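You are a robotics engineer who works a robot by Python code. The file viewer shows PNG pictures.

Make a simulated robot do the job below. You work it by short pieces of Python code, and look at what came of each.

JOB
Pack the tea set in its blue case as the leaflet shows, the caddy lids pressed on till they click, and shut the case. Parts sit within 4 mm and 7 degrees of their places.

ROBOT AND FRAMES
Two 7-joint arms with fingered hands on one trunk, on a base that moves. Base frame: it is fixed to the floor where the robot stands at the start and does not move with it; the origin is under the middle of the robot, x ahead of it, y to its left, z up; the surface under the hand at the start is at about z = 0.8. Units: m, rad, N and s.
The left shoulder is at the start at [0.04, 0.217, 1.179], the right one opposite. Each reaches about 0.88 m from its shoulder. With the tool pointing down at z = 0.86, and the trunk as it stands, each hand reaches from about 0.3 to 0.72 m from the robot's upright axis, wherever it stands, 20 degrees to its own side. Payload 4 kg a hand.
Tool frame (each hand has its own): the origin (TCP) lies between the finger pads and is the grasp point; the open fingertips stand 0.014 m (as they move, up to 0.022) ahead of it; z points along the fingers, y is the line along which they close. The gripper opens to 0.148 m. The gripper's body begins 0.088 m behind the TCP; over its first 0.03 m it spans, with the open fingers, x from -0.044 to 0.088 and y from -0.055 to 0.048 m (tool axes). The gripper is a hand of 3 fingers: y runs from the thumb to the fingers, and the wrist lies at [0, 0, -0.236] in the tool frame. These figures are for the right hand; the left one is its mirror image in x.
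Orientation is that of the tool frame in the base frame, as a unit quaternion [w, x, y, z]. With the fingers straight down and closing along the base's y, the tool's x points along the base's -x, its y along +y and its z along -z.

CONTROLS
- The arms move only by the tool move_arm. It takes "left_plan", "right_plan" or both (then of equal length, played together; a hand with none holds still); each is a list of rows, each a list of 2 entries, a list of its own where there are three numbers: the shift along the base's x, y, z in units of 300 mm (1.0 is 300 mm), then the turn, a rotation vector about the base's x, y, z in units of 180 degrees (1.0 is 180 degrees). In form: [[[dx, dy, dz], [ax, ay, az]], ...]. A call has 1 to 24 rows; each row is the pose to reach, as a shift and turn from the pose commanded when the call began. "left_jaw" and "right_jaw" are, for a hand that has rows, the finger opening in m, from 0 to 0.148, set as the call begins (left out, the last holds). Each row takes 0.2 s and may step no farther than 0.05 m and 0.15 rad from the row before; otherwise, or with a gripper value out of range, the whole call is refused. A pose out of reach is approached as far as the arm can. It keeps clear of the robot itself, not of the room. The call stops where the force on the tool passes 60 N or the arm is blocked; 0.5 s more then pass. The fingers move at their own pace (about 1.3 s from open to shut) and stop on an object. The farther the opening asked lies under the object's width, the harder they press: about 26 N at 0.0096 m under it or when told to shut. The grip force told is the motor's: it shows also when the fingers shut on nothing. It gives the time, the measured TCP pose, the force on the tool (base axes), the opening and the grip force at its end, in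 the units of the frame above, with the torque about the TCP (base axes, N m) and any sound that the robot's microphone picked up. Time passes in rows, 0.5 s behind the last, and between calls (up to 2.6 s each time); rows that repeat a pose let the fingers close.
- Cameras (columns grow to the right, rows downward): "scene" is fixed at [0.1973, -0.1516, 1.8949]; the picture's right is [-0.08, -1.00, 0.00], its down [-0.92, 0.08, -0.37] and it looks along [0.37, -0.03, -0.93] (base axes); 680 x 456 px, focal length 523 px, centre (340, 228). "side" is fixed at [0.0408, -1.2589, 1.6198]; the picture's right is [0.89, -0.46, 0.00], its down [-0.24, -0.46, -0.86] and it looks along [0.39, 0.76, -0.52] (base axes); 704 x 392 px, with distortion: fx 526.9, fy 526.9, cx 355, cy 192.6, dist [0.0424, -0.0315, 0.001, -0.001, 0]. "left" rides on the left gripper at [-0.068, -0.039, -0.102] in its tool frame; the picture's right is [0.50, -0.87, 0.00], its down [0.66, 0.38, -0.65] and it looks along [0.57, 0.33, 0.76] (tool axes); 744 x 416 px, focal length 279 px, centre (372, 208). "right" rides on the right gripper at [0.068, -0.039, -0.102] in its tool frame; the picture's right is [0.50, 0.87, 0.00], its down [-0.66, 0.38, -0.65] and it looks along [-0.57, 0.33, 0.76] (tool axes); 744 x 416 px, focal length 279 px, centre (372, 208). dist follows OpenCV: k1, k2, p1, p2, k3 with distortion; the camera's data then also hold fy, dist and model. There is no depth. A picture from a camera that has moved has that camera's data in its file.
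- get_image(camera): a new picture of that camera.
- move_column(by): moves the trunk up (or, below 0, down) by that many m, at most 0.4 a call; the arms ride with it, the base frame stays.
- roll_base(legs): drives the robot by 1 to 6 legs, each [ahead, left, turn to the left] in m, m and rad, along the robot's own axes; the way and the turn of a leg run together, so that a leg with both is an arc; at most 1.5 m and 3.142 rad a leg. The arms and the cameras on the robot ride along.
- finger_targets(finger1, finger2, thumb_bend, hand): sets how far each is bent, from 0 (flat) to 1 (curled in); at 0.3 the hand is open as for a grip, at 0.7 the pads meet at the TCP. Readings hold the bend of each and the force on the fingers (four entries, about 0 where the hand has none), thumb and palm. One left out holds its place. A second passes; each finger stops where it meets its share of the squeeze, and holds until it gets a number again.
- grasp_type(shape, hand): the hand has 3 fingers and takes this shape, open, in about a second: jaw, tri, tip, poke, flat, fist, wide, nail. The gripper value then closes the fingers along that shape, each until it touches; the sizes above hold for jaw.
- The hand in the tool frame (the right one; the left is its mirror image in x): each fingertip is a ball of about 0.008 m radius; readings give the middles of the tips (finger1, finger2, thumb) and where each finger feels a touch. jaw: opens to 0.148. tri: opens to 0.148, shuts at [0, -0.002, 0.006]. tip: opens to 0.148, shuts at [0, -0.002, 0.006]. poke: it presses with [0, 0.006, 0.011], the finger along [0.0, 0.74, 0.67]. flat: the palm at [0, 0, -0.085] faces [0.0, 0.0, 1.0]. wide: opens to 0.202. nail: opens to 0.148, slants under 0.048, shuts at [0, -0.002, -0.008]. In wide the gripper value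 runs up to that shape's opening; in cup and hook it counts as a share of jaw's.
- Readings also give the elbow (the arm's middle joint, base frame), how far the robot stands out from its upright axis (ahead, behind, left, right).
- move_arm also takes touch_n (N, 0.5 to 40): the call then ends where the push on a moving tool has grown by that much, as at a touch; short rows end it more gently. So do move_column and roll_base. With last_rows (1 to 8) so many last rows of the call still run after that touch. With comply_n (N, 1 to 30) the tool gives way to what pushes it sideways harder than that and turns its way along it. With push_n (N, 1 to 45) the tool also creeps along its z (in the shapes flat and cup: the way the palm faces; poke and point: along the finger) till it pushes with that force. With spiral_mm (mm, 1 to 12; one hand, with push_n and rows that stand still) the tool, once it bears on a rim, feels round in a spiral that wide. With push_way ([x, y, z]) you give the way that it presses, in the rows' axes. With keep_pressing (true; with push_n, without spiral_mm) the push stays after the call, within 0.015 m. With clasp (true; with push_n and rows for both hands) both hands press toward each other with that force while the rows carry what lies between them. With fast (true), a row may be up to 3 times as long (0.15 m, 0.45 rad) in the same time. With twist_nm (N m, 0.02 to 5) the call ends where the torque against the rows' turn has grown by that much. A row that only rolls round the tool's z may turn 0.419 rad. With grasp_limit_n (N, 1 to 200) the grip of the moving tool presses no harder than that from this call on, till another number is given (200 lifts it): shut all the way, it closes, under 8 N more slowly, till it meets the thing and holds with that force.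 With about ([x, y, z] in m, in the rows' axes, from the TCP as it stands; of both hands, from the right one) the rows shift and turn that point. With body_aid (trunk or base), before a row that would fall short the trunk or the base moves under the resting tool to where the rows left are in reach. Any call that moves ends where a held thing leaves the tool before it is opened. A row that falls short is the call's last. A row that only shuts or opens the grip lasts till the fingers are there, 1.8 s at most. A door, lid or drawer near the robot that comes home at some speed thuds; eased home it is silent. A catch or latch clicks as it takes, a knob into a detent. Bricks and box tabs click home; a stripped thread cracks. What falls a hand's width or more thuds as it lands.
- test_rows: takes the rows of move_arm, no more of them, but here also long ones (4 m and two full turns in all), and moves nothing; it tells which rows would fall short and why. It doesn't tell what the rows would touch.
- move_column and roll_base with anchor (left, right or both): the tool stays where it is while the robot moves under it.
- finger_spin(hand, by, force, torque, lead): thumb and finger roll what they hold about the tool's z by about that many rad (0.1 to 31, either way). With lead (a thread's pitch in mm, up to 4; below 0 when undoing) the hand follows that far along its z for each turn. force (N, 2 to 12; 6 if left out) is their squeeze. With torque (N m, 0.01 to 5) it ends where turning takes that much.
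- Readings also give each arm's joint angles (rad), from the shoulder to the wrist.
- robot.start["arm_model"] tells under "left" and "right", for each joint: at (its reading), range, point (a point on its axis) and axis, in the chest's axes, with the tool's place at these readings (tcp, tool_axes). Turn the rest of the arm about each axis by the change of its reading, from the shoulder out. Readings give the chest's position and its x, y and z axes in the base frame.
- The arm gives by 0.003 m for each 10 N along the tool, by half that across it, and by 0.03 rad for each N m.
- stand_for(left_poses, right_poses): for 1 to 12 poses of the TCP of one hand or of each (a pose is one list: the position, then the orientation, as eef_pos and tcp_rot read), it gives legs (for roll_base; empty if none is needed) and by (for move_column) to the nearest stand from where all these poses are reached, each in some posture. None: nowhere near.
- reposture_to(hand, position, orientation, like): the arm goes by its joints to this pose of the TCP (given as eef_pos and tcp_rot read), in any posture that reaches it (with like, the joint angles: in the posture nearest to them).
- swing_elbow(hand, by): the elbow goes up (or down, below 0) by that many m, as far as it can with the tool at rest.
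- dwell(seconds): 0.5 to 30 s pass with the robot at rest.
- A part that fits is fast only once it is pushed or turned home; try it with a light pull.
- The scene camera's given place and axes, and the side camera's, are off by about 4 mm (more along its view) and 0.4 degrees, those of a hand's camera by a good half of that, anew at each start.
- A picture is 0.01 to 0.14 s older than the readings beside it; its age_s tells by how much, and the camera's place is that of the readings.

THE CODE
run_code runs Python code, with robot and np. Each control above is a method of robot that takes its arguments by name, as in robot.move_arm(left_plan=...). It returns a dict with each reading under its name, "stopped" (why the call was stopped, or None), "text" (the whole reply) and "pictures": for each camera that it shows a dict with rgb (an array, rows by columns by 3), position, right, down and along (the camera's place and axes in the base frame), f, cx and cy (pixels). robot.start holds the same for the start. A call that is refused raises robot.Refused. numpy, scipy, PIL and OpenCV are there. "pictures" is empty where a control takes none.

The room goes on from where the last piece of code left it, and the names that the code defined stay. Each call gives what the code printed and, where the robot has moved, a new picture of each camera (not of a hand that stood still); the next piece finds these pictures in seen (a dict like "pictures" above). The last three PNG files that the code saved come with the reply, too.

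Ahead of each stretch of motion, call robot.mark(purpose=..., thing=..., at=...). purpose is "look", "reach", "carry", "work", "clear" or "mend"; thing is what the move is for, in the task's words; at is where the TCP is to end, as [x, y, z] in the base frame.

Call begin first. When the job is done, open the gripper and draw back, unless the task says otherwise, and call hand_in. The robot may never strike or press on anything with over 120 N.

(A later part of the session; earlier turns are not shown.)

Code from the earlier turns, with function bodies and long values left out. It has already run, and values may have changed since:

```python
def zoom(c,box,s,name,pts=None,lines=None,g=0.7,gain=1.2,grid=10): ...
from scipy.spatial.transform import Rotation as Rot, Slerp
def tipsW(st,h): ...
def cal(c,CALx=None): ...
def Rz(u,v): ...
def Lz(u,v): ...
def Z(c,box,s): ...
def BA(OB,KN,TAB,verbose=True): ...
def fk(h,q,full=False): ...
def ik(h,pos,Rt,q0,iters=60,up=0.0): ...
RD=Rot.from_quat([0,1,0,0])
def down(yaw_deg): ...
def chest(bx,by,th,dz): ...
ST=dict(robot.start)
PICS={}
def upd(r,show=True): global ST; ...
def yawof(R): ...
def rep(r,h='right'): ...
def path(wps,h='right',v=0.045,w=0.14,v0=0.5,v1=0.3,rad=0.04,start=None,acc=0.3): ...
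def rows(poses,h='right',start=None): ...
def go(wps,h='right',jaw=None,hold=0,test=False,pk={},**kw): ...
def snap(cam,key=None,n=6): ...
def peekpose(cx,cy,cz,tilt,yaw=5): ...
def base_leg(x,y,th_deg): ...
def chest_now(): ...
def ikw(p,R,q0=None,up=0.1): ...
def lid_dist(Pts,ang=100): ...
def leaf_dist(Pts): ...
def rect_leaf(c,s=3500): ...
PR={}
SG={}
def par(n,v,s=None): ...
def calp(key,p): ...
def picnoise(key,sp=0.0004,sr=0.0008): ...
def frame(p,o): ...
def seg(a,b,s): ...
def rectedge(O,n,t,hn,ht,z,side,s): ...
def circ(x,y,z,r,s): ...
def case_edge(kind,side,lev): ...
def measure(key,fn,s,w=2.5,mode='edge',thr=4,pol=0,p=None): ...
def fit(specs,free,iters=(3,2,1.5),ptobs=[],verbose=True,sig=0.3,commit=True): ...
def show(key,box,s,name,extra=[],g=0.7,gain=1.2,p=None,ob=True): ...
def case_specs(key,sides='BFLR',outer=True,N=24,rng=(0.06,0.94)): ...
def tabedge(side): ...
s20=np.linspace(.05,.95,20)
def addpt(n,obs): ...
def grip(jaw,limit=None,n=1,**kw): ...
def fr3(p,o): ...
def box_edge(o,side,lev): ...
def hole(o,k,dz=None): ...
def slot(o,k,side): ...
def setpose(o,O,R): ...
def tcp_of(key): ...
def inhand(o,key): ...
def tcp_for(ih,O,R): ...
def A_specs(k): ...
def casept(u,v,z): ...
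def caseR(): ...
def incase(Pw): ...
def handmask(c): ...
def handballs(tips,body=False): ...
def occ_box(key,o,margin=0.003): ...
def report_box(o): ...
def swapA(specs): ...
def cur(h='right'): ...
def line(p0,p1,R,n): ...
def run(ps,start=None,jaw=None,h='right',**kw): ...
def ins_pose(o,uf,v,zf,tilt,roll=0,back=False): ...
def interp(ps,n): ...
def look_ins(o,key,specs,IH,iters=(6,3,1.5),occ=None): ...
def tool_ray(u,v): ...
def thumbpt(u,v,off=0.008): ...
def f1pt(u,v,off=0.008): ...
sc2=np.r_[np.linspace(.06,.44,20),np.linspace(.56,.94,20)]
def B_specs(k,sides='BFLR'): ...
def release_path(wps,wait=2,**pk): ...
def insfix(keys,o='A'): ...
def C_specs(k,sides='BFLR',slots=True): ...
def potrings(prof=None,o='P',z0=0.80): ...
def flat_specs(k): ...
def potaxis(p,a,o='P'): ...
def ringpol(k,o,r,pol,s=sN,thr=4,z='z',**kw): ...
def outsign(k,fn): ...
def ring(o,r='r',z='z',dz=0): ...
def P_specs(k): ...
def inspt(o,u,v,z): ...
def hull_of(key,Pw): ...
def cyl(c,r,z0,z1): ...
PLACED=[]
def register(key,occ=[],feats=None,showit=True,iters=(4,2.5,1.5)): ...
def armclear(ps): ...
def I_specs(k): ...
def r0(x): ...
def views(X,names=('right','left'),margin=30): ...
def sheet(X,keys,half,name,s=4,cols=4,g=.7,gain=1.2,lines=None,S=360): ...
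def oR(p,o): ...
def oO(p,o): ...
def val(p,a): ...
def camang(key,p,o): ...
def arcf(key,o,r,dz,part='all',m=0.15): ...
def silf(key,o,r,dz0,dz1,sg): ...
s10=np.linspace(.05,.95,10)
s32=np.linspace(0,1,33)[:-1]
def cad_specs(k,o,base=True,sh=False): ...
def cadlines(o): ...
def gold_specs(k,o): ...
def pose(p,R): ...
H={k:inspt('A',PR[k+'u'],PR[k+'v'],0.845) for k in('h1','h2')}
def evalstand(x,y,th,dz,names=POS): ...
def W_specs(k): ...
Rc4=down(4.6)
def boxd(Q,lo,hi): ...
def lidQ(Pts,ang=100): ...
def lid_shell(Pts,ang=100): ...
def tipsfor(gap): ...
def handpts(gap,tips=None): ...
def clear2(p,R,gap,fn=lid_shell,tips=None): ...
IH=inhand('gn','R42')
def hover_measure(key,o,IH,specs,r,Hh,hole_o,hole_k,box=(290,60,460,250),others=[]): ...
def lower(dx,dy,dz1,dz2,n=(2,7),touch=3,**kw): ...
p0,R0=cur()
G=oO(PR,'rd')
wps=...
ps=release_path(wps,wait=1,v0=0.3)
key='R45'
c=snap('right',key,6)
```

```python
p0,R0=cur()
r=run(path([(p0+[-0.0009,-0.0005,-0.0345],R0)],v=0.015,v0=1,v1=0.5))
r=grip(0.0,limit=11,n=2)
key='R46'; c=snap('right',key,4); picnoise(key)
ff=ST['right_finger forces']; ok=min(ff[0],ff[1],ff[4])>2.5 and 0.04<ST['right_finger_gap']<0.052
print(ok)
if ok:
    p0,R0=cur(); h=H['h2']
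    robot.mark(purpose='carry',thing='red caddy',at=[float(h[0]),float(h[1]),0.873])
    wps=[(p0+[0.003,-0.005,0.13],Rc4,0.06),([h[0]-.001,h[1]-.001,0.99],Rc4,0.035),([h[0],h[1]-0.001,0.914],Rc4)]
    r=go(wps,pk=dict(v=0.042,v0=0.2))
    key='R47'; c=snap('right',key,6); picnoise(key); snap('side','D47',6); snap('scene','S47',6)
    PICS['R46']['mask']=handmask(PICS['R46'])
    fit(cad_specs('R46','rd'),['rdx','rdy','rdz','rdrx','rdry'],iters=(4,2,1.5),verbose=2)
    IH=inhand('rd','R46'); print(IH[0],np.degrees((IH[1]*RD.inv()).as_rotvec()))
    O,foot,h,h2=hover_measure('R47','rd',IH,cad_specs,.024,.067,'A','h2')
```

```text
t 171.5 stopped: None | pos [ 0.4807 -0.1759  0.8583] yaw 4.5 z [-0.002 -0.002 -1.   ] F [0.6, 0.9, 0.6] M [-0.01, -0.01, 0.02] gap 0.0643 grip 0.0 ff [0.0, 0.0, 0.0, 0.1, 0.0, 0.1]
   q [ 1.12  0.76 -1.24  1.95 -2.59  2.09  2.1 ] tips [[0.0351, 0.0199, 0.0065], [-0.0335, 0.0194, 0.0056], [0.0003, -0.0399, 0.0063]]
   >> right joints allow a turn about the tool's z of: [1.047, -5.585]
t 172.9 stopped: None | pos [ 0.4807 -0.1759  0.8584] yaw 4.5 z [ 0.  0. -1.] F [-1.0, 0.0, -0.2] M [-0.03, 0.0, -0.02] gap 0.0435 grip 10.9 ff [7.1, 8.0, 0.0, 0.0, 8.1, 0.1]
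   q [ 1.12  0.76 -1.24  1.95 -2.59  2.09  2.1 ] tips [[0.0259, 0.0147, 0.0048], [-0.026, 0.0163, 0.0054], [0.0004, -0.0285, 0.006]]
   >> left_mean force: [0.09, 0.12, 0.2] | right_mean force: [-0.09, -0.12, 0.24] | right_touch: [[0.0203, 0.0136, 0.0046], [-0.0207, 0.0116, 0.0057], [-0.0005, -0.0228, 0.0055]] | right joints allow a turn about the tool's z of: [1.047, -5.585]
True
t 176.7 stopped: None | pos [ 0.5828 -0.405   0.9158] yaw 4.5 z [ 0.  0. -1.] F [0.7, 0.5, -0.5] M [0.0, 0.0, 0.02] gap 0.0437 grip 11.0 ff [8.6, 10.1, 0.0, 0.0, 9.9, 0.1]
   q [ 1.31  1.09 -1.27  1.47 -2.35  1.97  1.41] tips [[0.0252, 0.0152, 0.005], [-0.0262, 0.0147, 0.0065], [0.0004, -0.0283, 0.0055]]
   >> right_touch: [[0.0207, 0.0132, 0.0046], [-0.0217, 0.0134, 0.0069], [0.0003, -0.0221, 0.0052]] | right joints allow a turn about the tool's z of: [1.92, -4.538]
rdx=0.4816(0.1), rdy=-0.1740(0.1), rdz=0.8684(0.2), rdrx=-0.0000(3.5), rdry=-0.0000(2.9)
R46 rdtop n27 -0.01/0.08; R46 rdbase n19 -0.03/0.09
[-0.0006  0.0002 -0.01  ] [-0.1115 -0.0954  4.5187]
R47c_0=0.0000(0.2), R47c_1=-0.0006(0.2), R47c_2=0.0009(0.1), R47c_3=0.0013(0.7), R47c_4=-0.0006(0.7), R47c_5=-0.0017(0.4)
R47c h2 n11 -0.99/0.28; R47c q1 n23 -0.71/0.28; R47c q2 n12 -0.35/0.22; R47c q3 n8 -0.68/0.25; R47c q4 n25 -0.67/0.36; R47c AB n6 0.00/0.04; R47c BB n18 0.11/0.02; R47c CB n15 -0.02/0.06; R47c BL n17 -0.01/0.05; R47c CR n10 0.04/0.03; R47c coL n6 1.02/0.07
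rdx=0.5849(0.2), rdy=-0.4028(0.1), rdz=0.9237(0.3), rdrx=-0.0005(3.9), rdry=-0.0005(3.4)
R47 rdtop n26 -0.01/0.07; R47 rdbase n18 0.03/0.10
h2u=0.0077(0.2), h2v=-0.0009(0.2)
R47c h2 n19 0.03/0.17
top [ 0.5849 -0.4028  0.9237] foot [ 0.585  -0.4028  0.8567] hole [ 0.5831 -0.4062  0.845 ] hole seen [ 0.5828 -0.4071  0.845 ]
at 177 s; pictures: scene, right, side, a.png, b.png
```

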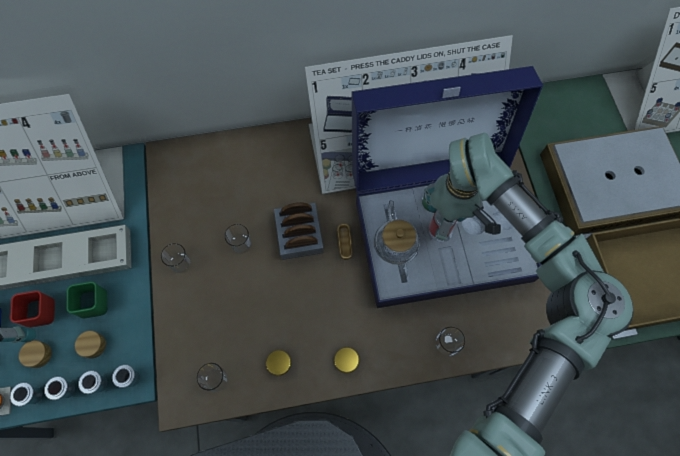

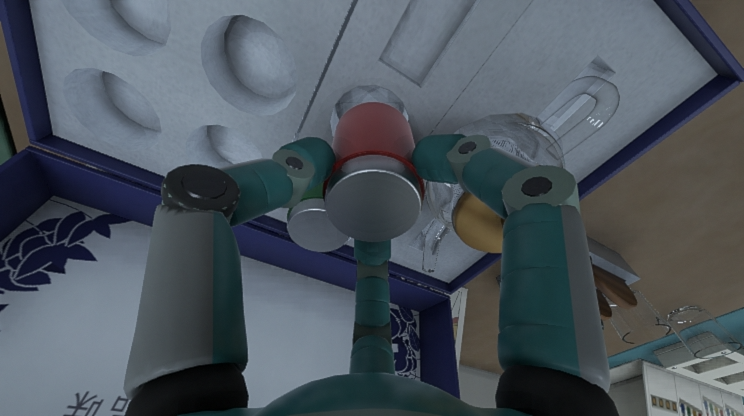

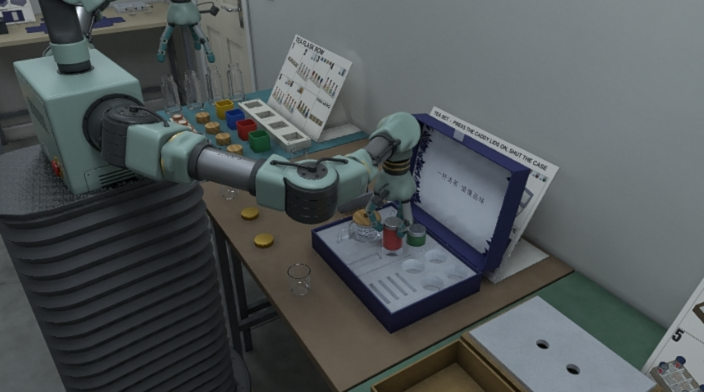

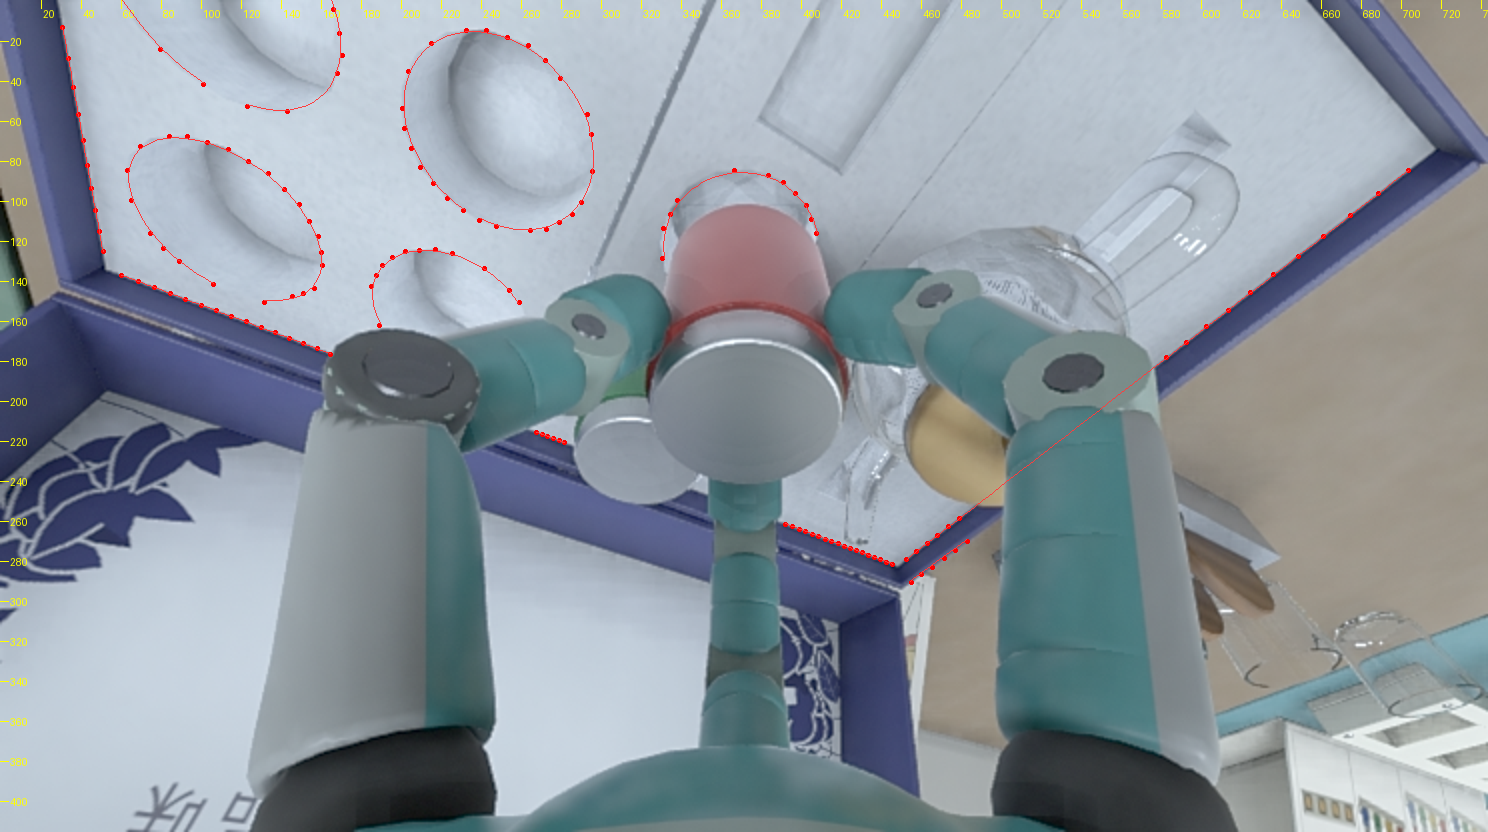

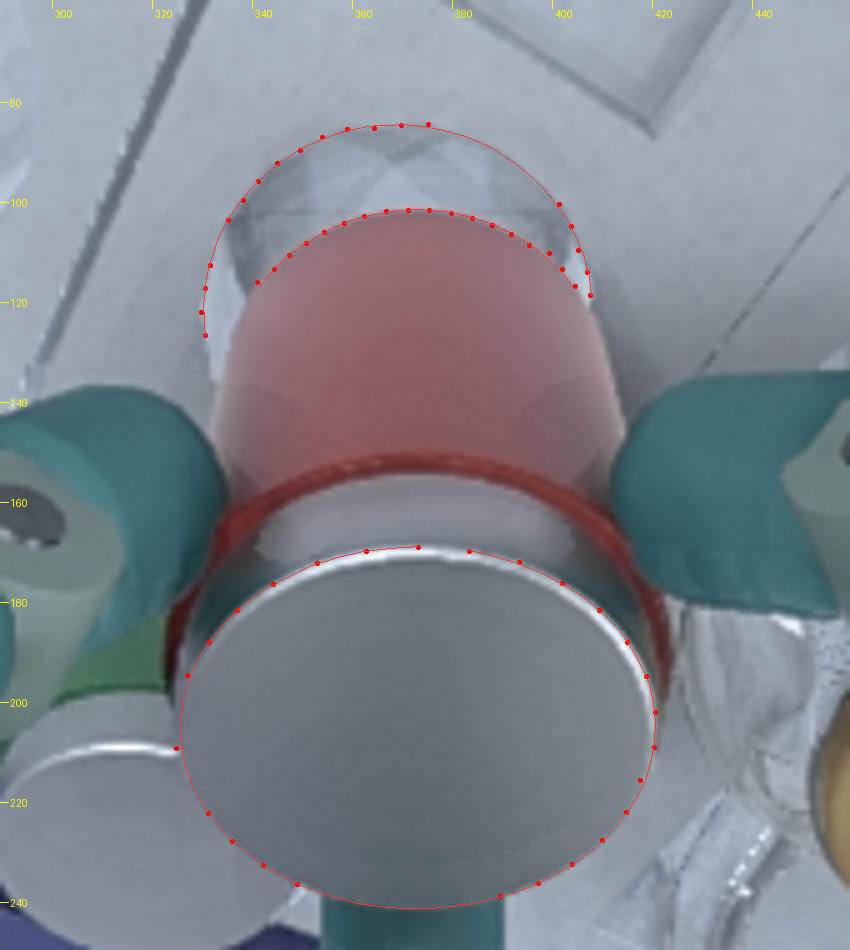

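```python
p0,R0=cur()
r=run(line(p0,p0+[-0.0020,-0.0038,-0.008],R0,2))
key='R48'; c=snap('right',key,6); picnoise(key)
O,foot,h,h2=hover_measure('R48','rd',IH,cad_specs,.024,.067,'A','h2')
```

```text
t 177.6 stopped: None | pos [ 0.582  -0.4084  0.9079] yaw 4.5 z [ 0.  0. -1.] F [0.1, 0.7, -0.5] M [0.01, -0.01, -0.01] gap 0.0437 grip 10.9 ff [8.6, 10.1, 0.0, 0.1, 9.9, 0.0]
   q [ 1.28  1.1  -1.27  1.47 -2.34  1.95  1.42] tips [[0.0252, 0.0152, 0.005], [-0.0262, 0.0147, 0.0065], [0.0004, -0.0283, 0.0055]]
   >> right_touch: [[0.0198, 0.0133, 0.0049], [-0.0216, 0.013, 0.0055], [-0.0003, -0.0221, 0.005]] | right joints allow a turn about the tool's z of: [1.92, -4.538]
R48c_0=0.0003(0.2), R48c_1=-0.0003(0.2), R48c_2=-0.0006(0.1), R48c_3=0.0013(0.6), R48c_4=-0.0008(0.7), R48c_5=-0.0014(0.4)
R48c h2 n8 -0.09/0.66; R48c q1 n21 -0.57/0.31; R48c q2 n11 -0.54/0.26; R48c q3 n9 -0.94/0.08; R48c q4 n23 -0.85/0.25; R48c AB n6 0.02/0.02; R48c BB n19 0.13/0.04; R48c CB n15 -0.05/0.04; R48c BL n15 -0.03/0.02; R48c CR n11 0.06/0.08; R48c coL n5 1.10/0.08
rdx=0.5828(0.2), rdy=-0.4069(0.1), rdz=0.9160(0.3), rdrx=0.0025(4.2), rdry=0.0005(3.5)
R48 rdtop n20 -0.00/0.08; R48 rdbase n16 0.04/0.15
h2u=0.0079(0.2), h2v=-0.0010(0.2)
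R48c h2 n14 0.00/0.18
top [ 0.5828 -0.4069  0.916 ] foot [ 0.5828 -0.4068  0.849 ] hole [ 0.5831 -0.4062  0.845 ] hole seen [ 0.583  -0.4072  0.845 ]
at 178 s; pictures: scene, right, side, a.png, b.png
```

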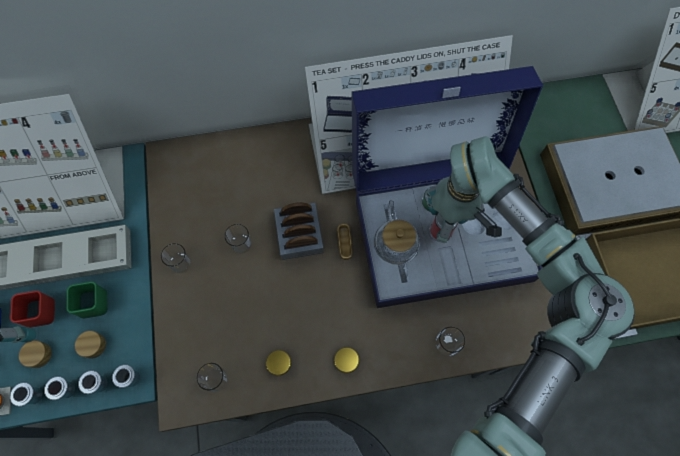

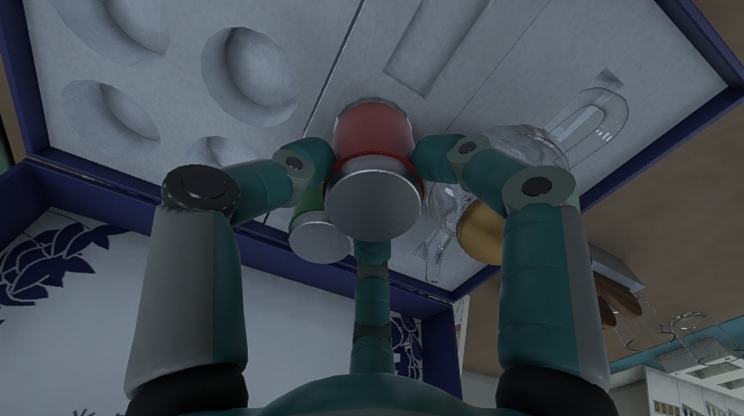

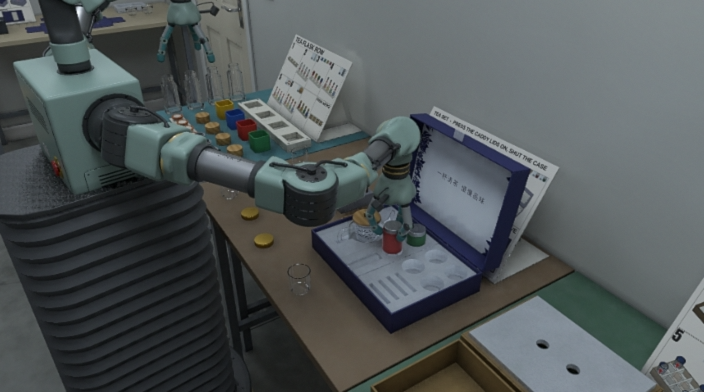

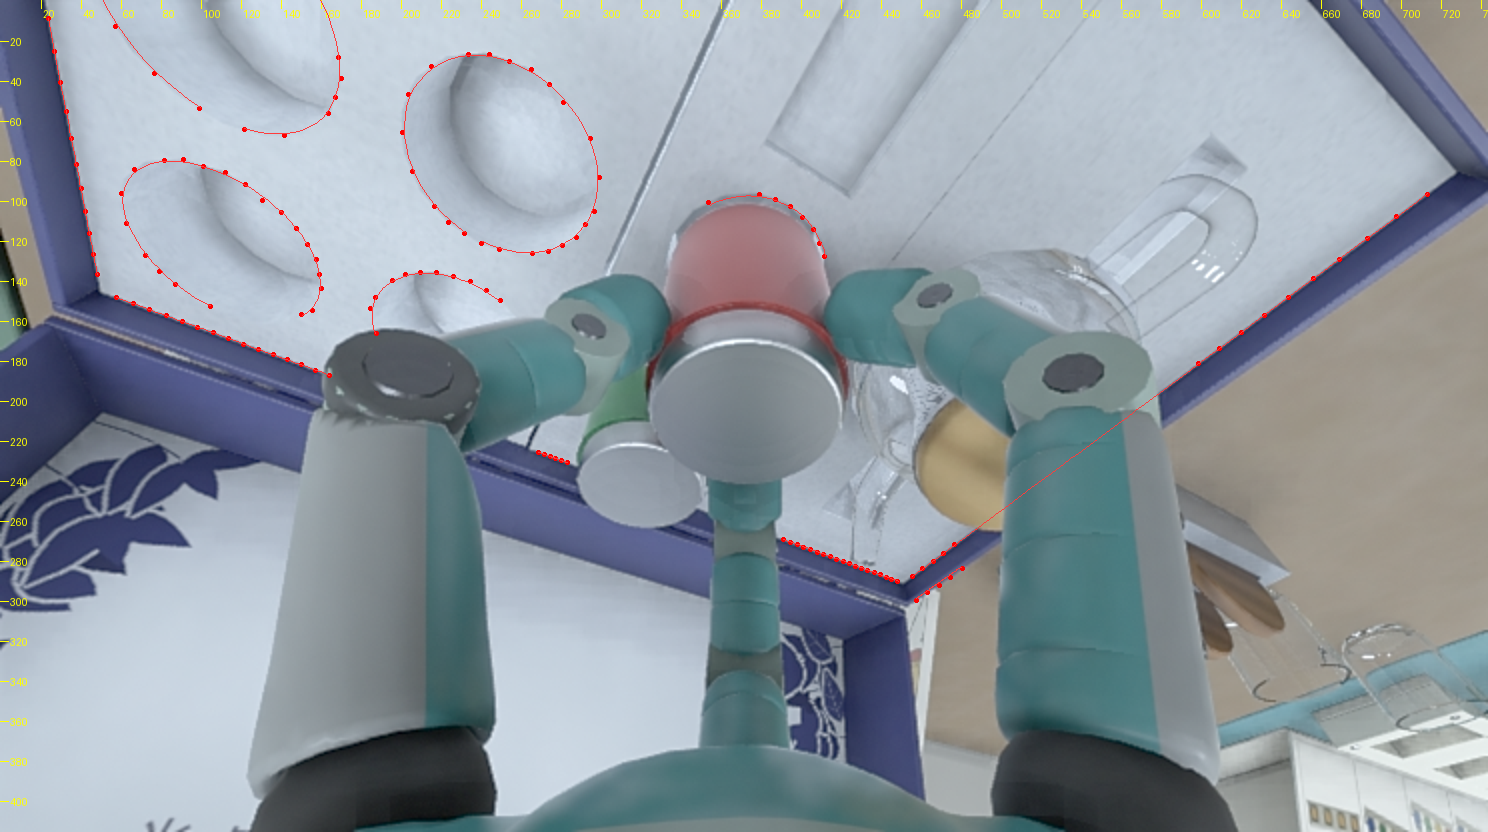

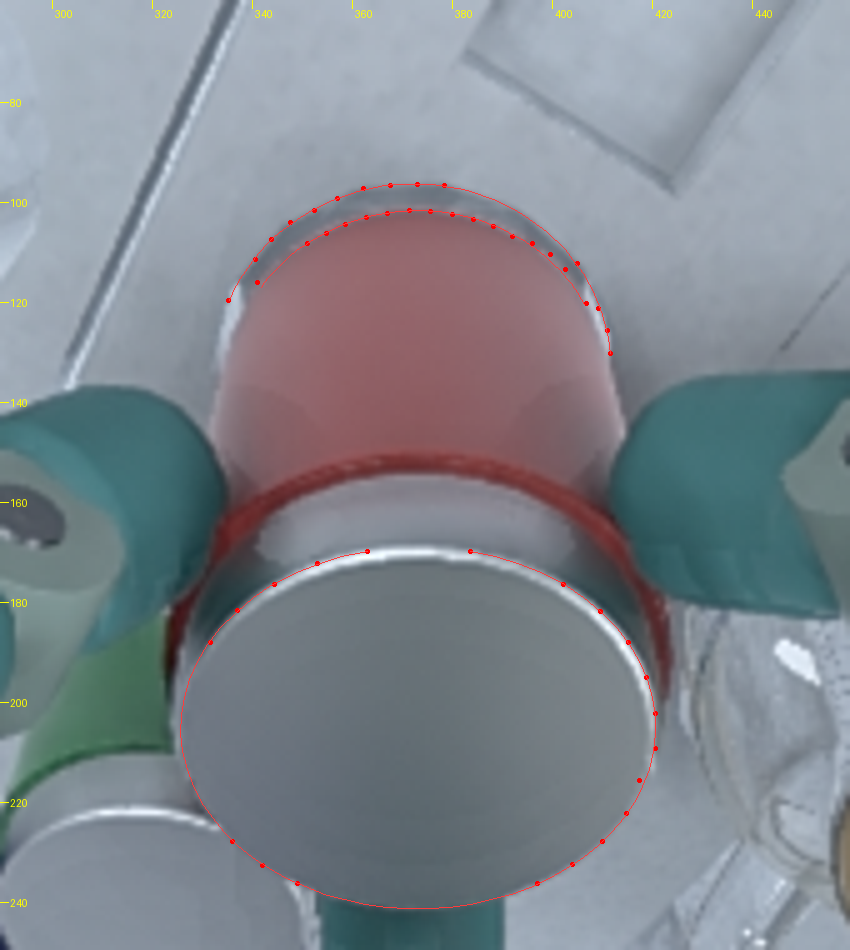

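```python
r=lower(0.0002,0.0,0.010,0.040,n=(2,6))
key='R49'; c=snap('right',key,4); picnoise(key); zoom(c,(270,60,480,260),4,'a.png',grid=20)
```

```text
t 180.0 stopped: stopped in row 8 (right hand): the force on the tool changed by as much as was asked; the commanded pose now lies on the row's line, as far along as the tool got | pos [ 0.5819 -0.4088  0.8714] yaw 4.5 z [ 0.  0. -1.] F [0.2, -0.6, -0.1] M [-0.04, -0.04, 0.0] gap 0.0443 grip 11.0 ff [9.1, 10.5, 0.1, 0.1, 10.3, 0.0]
   q [ 1.2   1.08 -1.25  1.45 -2.33  1.86  1.45] tips [[0.0252, 0.0152, 0.005], [-0.0262, 0.0147, 0.0065], [0.0004, -0.0283, 0.0055]]
   >> right_touch: [[0.0199, 0.0127, 0.005], [-0.022, 0.0118, 0.0049], [0.0, -0.0235, 0.0048]] | right joints allow a turn about the tool's z of: [1.92, -4.538] | stopped in row 8 (right hand): the force on the tool changed by as much as was asked; the commanded pose now lies on the row's line, as far along as the tool got
moved [-0.0001 -0.0004 -0.0365]
at 180 s; pictures: scene, right, side, a.png
```

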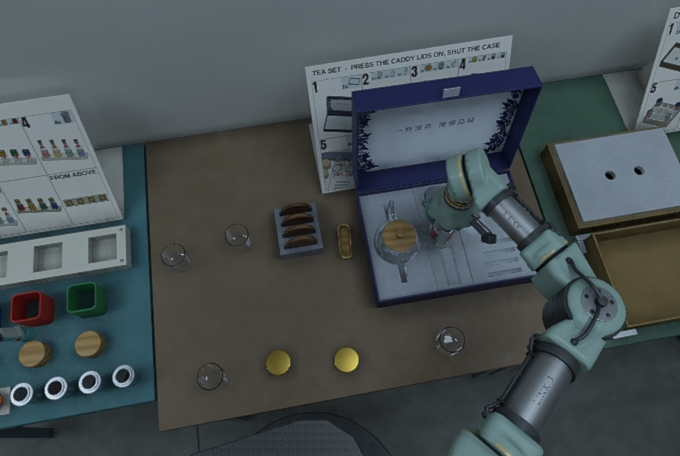

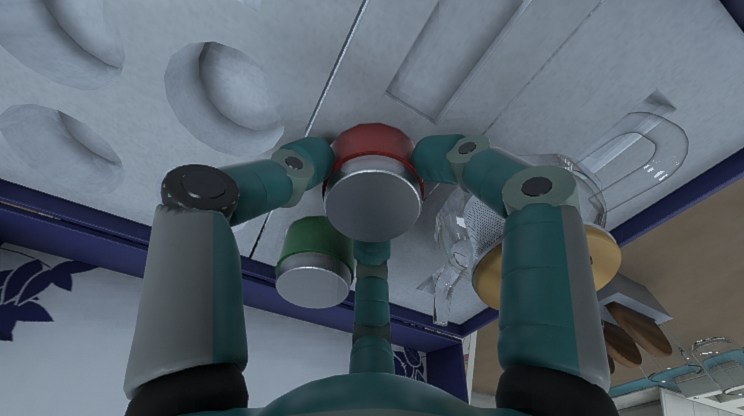

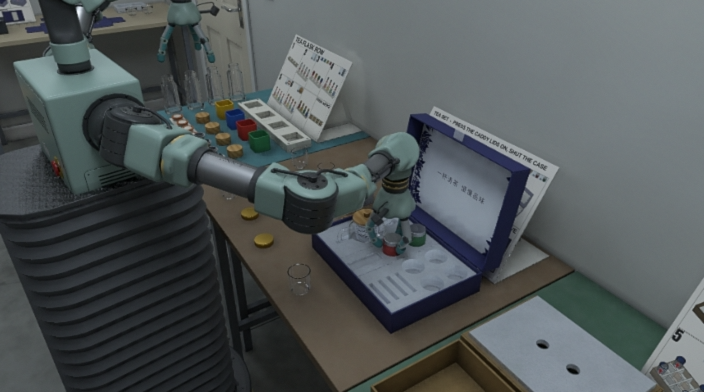

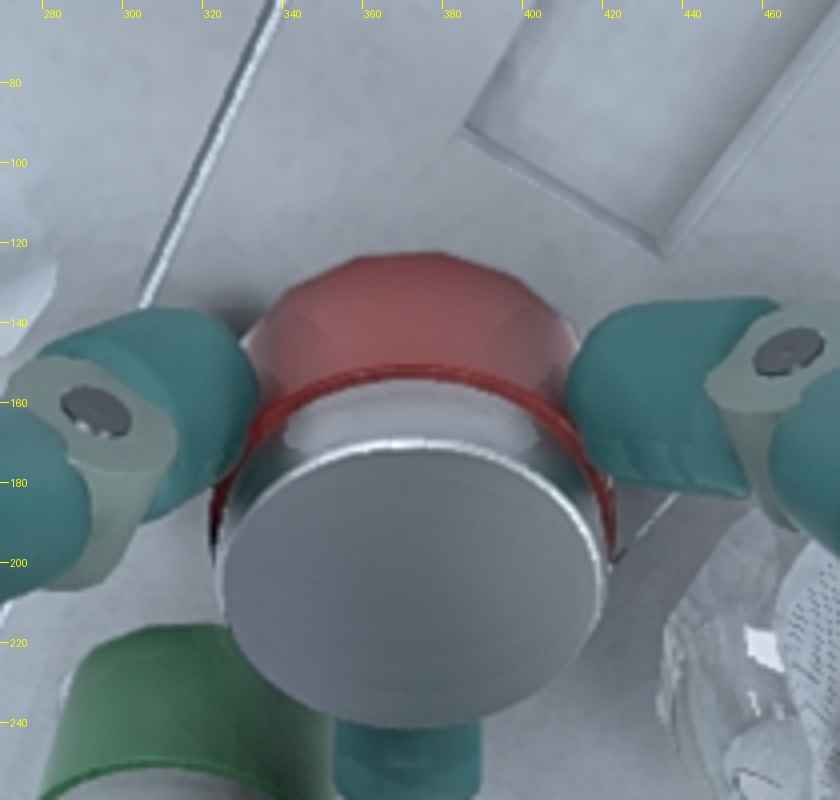

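```python
p0,R0=cur(); G=oO(PR,'g2')
PLACED.append(cyl(H['h2'],.025,.845,.885))
robot.mark(purpose='reach',thing='gold caddy lid',at=[float(G[0]),float(G[1]),0.815])
wps=[(p0+[0,0,0.08],Rc4,0.04),([0.40,-0.235,0.935],Rc4,0.05),([G[0],G[1],0.865],Rc4,0.02),([G[0],G[1],0.838],Rc4)]
ps=release_path(wps,wait=1,v0=0.3)
t=robot.test_rows(right_plan=rows(ps))['text']; print(t)
if 'every row is in reach' in t:
    r=run(ps,jaw=0.064)
    key='R50'; c=snap('right',key,6); picnoise(key); PICS[key]['mask']=handmask(c)
    fit(gold_specs(key,'g2'),['g2x','g2y'],iters=(5,3,2),verbose=2); show(key,(250,40,500,260),4,'a.png'); print(tcp_of(key)[0],G)
    snap('scene','S50',6); snap('side','D50',6); zoom(PICS['S50'],(360,170,560,320),6,'b.png',grid=20)
```

```text
every row is in reach
right fingertips at the last pose, as now bent (base frame): [[0.31, -0.168, 0.833], [0.361, -0.164, 0.832], [0.338, -0.209, 0.833]]
t 184.7 stopped: None | pos [ 0.3353 -0.1809  0.8361] yaw 4.5 z [ 0.  0. -1.] F [0.1, 0.3, 0.4] M [-0.01, -0.04, 0.03] gap 0.0639 grip 0.1 ff [0.0, 0.0, 0.0, 0.0, 0.1, 0.0]
   q [ 0.98  0.82 -1.34  2.44 -2.74  2.15  2.5 ] tips [[0.0357, 0.0193, 0.0054], [-0.0342, 0.0198, 0.0054], [0.0003, -0.0402, 0.0057]]
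   >> right joints allow a turn about the tool's z of: [0.698, -6.283]
g2x=0.3367(0.1), g2y=-0.1802(0.2)
R50 g2far n20 -1.37/0.30; R50 g2near n18 -0.13/0.20
[ 0.3357 -0.1793  0.8366] [ 0.3365 -0.1803  0.813 ]
at 185 s; pictures: scene, right, side, a.png, b.png
```

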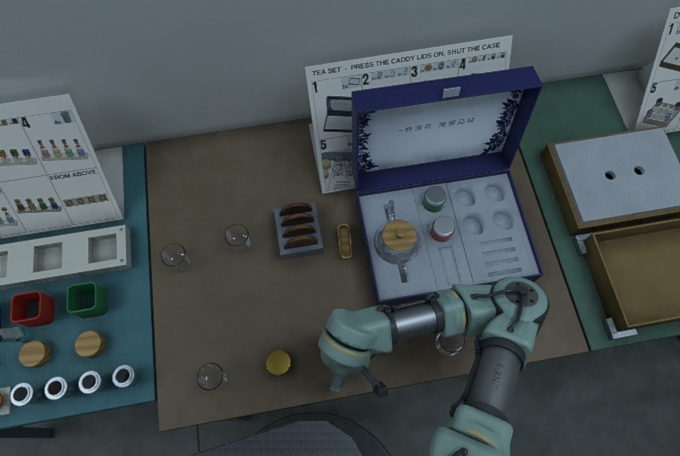

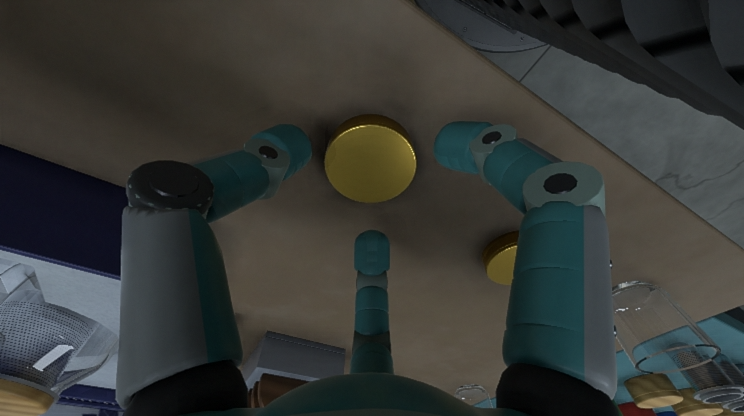

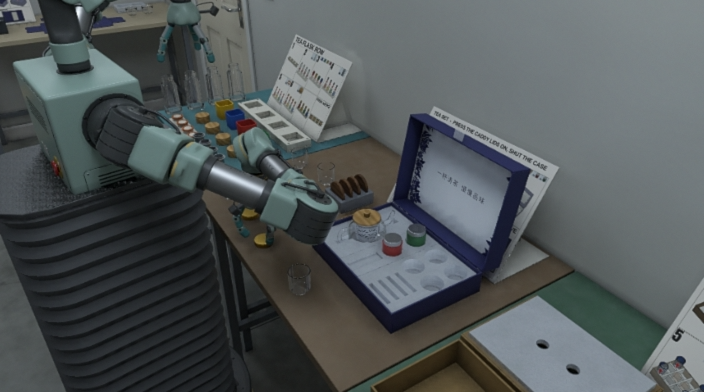

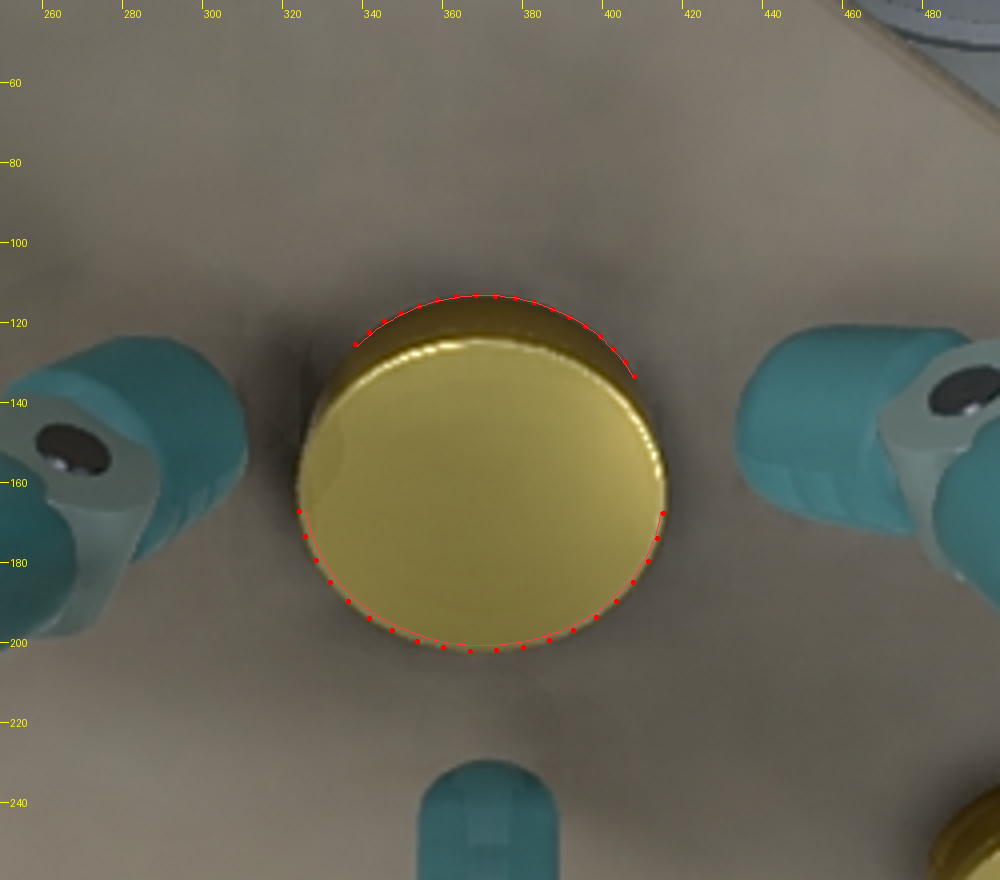

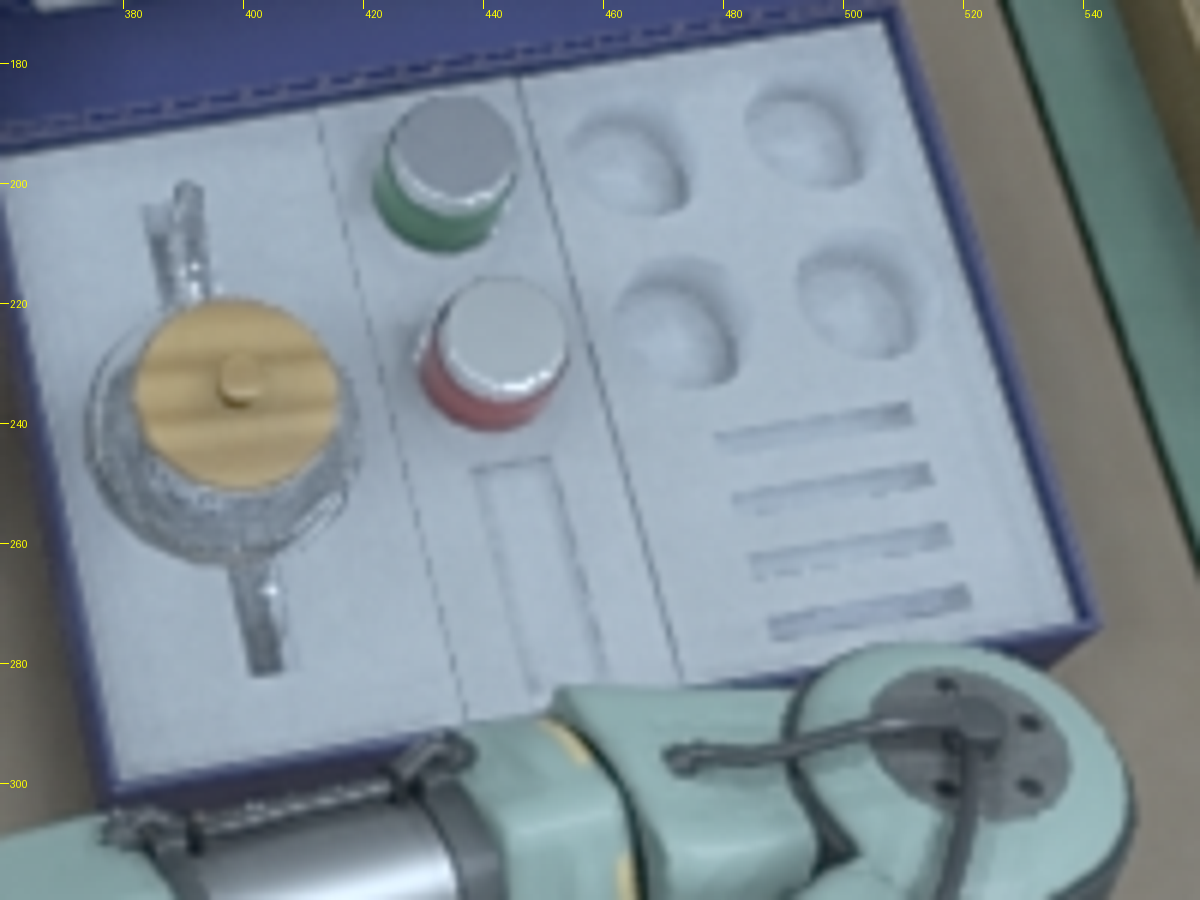

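```python
SG['gH']=(.0135,.001)
fit(gold_specs('R50','g2')+sum([gold_specs(k,'g2') for k in ['R0','R2','D36']],[])+gold_specs('R45','g1'),['g2x','g2y','g2z','gr','gH','g1x','g1y']+['R50_%d'%i for i in range(3)],iters=(3,2,1.5),verbose=2)
p0,R0=cur(); pt=(p0+tcp_of('R50')[0])/2
d=oO(PR,'g2')-tcp_of('R50')[0]; print(d)
r=run(line(p0,p0+[d[0],d[1]*0.5,0.8150-pt[2]],R0,4),touch_n=2)
r=grip(0.0,limit=20,n=3)
key='R51'; c=snap('right',key,4); picnoise(key); zoom(c,(270,80,480,280),4,'a.png',grid=20)
```

```text
g2x=0.3365(0.2), g2y=-0.1804(0.2), g2z=0.8133(0.4), gr=0.0242(0.1), gH=0.0133(0.4), g1x=0.3425(0.1), g1y=-0.0416(0.2)
R50 g2far n20 -0.10/0.05; R50 g2near n17 -0.07/0.07; R0 g2far n20 0.09/0.11; R0 g2near n16 0.19/0.05; R2 g2far n20 0.16/0.10; R2 g2near n11 0.08/0.03; D36 g2far n20 0.38/0.11; D36 g2near n18 -0.10/0.04; R45 g1far n16 0.05/0.13; R45 g1near n20 0.03/0.09
[ 0.0009 -0.0011 -0.0234]
t 186.1 stopped: None | pos [ 0.3364 -0.1823  0.8152] yaw 4.6 z [ 0.  0. -1.] F [-0.5, 0.0, 0.0] M [0.02, 0.02, 0.0] gap 0.0639 grip 0.1 ff [0.0, 0.0, 0.0, 0.1, 0.0, 0.0]
   q [ 0.94  0.82 -1.36  2.41 -2.77  2.1   2.49] tips [[0.0357, 0.0193, 0.0054], [-0.0342, 0.0198, 0.0054], [0.0003, -0.0402, 0.0057]]
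   >> right joints allow a turn about the tool's z of: [0.524, -6.283]
t 187.8 stopped: None | pos [ 0.3364 -0.1824  0.8151] yaw 4.5 z [ 0.  0. -1.] F [0.2, 0.1, 0.4] M [0.02, -0.01, 0.01] gap 0.0456 grip 20.3 ff [18.2, 17.5, 0.0, 0.0, 17.1, 0.0]
   q [ 0.94  0.82 -1.36  2.41 -2.78  2.1   2.49] tips [[0.0249, 0.0144, 0.005], [-0.0248, 0.0145, 0.005], [-0.0005, -0.0286, 0.005]]
   >> left_mean force: [0.0, -0.05, 0.01] | right_mean force: [-0.12, 0.0, -0.02] | right_touch: [[0.0207, 0.0117, 0.0037], [-0.0213, 0.0113, 0.0036], [-0.0007, -0.0248, 0.0048]] | right joints allow a turn about the tool's z of: [0.524, -6.283]
at 188 s; pictures: scene, right, side, a.png
```

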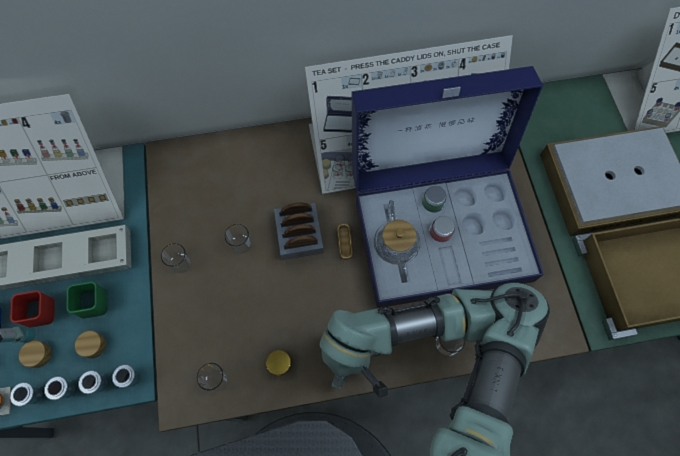

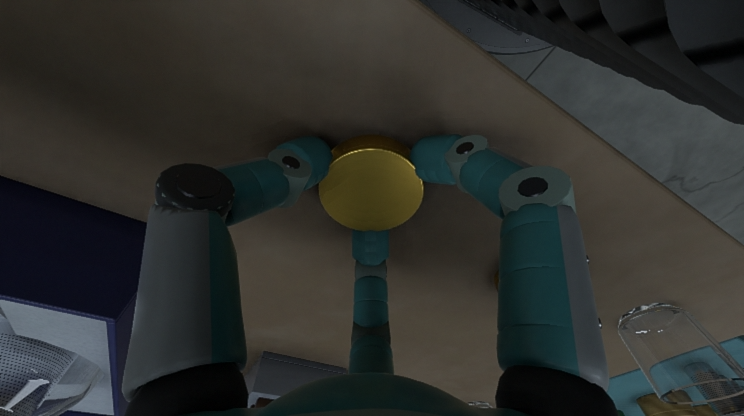

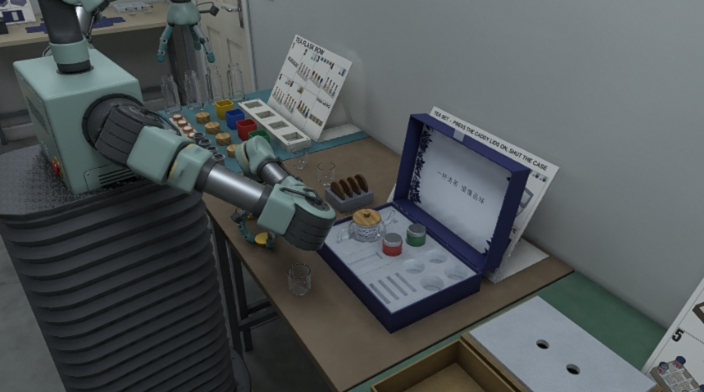

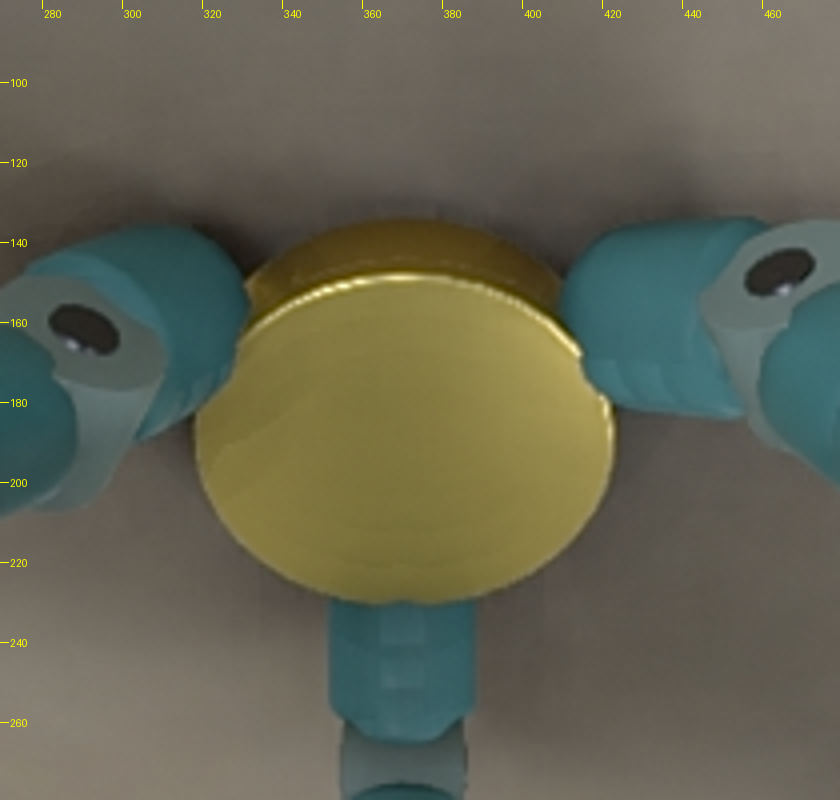

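```python
PICS['R51']['mask']=handmask(PICS['R51'])
for o in('g1','g2'): SG[o+'rx']=(0,.03); SG[o+'ry']=(0,.03)
def gold_specs2(k,o): return gold_specs(k,o)+[(k,o+'hl',arcf(k,o,'ghl',0.0003,'near'),s20,dict(thr=3,mode='bright',sig=.6))]
par('ghl',.0235)
fit(gold_specs2('R50','g2'),['ghl'],verbose=2)
fit(gold_specs2('R51','g2'),['g2'+a for a in('x','y','z','rx','ry')],iters=(3,2,1.5),verbose=2); show('R51',(300,120,440,250),6,'c.png')
IHg=inhand('g2','R51'); print(IHg[0],np.degrees((IHg[1]*RD.inv()).as_rotvec()))
setpose('gn',[.653,-.4016,.880],Rot.identity()); setpose('rd',[.583,-.4072,.880],Rot.identity())
register('R49',[cyl(oO(PR,'rd'),.025,.845,.882)],showit=False)
for k in('R47','R48','R49'):
    PICS[k]['occ']=[hull_of(k,cyl(oO(PR,'rd')+[0,0,0],.025,tcp_of(k)[0][2]-.057,tcp_of(k)[0][2]+.011))]; PICS[k]['mask']=handmask(PICS[k])
def cad_top(k,o): return [(k,o+'top',arcf(k,o,'cdt',0),s32,dict(thr=5))]+[(k,o+'sil%d'%g,silf(k,o,'cdb',.014,.033,g),s10,dict(thr=4)) for g in(1,-1)]
fit(sum([cad_top(k,'gn') for k in('R47','R48','R49','S50','D50')],[]),['gnx','gny','gnz'],iters=(4,2,1.5),verbose=2)
PR['rdz']=PR['gnz']
fit(sum([cad_top(k,'rd') for k in('S50','D50')],[]),['rdx','rdy'],iters=(2,1.5),verbose=2)
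p0,R0=cur(); T=oO(PR,'gn')
robot.mark(purpose='carry',thing='gold caddy lid',at=[float(T[0]),float(T[1]),0.885])
wps=[(p0+[0.03,-0.02,0.125],Rc4,0.07),([T[0]-.004,T[1],0.945],Rc4,0.03),([T[0],T[1]-.001,0.908],Rc4)]
r=go(wps,pk=dict(v=0.045,v0=0.2))
key='R52'; c=snap('right',key,6); picnoise(key); snap('side','D52',6); zoom(c,(270,60,480,260),5,'a.png',grid=20)
```

```text
ghl=0.0237(0.1)
R50 g2far n20 -0.11/0.05; R50 g2near n17 -0.08/0.08; R50 g2hl n20 -0.02/0.05
g2x=0.3367(0.1), g2y=-0.1817(0.1), g2z=0.8168(0.3), g2rx=0.0036(8.9), g2ry=-0.0080(7.7)
R51 g2far n15 0.01/0.09; R51 g2near n9 0.09/0.09; R51 g2hl n11 -0.12/0.04
[-0.0002 -0.0011 -0.0016] [-0.1331 -0.4994  4.5366]
R49c_0=0.0014(0.2), R49c_1=0.0005(0.1), R49c_2=-0.0004(0.1), R49c_3=0.0004(0.6), R49c_4=0.0007(0.8), R49c_5=-0.0007(0.4)
R49c h1 n4 -0.56/0.55; R49c q1 n24 -0.55/0.32; R49c q2 n6 -0.20/0.48; R49c q3 n4 -1.04/0.11; R49c q4 n17 -0.79/0.18; R49c h3 n8 -0.12/0.45; R49c AB n5 -0.01/0.03; R49c BB n16 0.11/0.05; R49c CB n17 -0.07/0.05; R49c BL n10 0.05/0.02; R49c coL n9 -0.91/0.13
gnx=0.6543(0.2), gny=-0.4012(0.1), gnz=0.8808(0.2)
R47 gntop n21 -0.07/0.17; R47 gnsil1 n2 0.76/0.76; R48 gntop n25 -0.10/0.26; R48 gnsil1 n9 -0.18/0.14; R49 gntop n32 -0.17/0.32; R49 gnsil1 n9 -0.16/0.14; S50 gntop n24 -0.66/0.35; S50 gnsil1 n9 0.03/0.12; S50 gnsil-1 n10 0.16/0.14; D50 gntop n31 0.36/0.26; D50 gnsil1 n9 -0.12/0.03; D50 gnsil-1 n10 0.38/0.10
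rdx=0.5821(0.2), rdy=-0.4081(0.2)
S50 rdtop n25 -0.46/0.50; S50 rdsil1 n4 -0.00/0.05; S50 rdsil-1 n7 0.10/0.17; D50 rdtop n32 0.50/0.36; D50 rdsil1 n10 -0.20/0.05; D50 rdsil-1 n10 0.37/0.08
t 191.2 stopped: None | pos [ 0.6557 -0.4017  0.9102] yaw 5.0 z [-0.002 -0.002 -1.   ] F [-0.5, 0.0, -1.0] M [-0.01, 0.02, -0.01] gap 0.0456 grip 19.5 ff [18.6, 17.0, 0.0, 0.0, 16.7, 0.0]
   q [ 1.38  0.88 -1.32  1.04 -2.36  1.95  1.2 ] tips [[0.0249, 0.0144, 0.005], [-0.0248, 0.0145, 0.005], [-0.0005, -0.0286, 0.005]]
   >> right_touch: [[0.0198, 0.0115, 0.0039], [-0.0208, 0.0128, 0.004], [-0.0004, -0.0242, 0.0036]] | right joints allow a turn about the tool's z of: [1.92, -4.363]
at 191 s; pictures: scene, right, side, c.png, a.png
```

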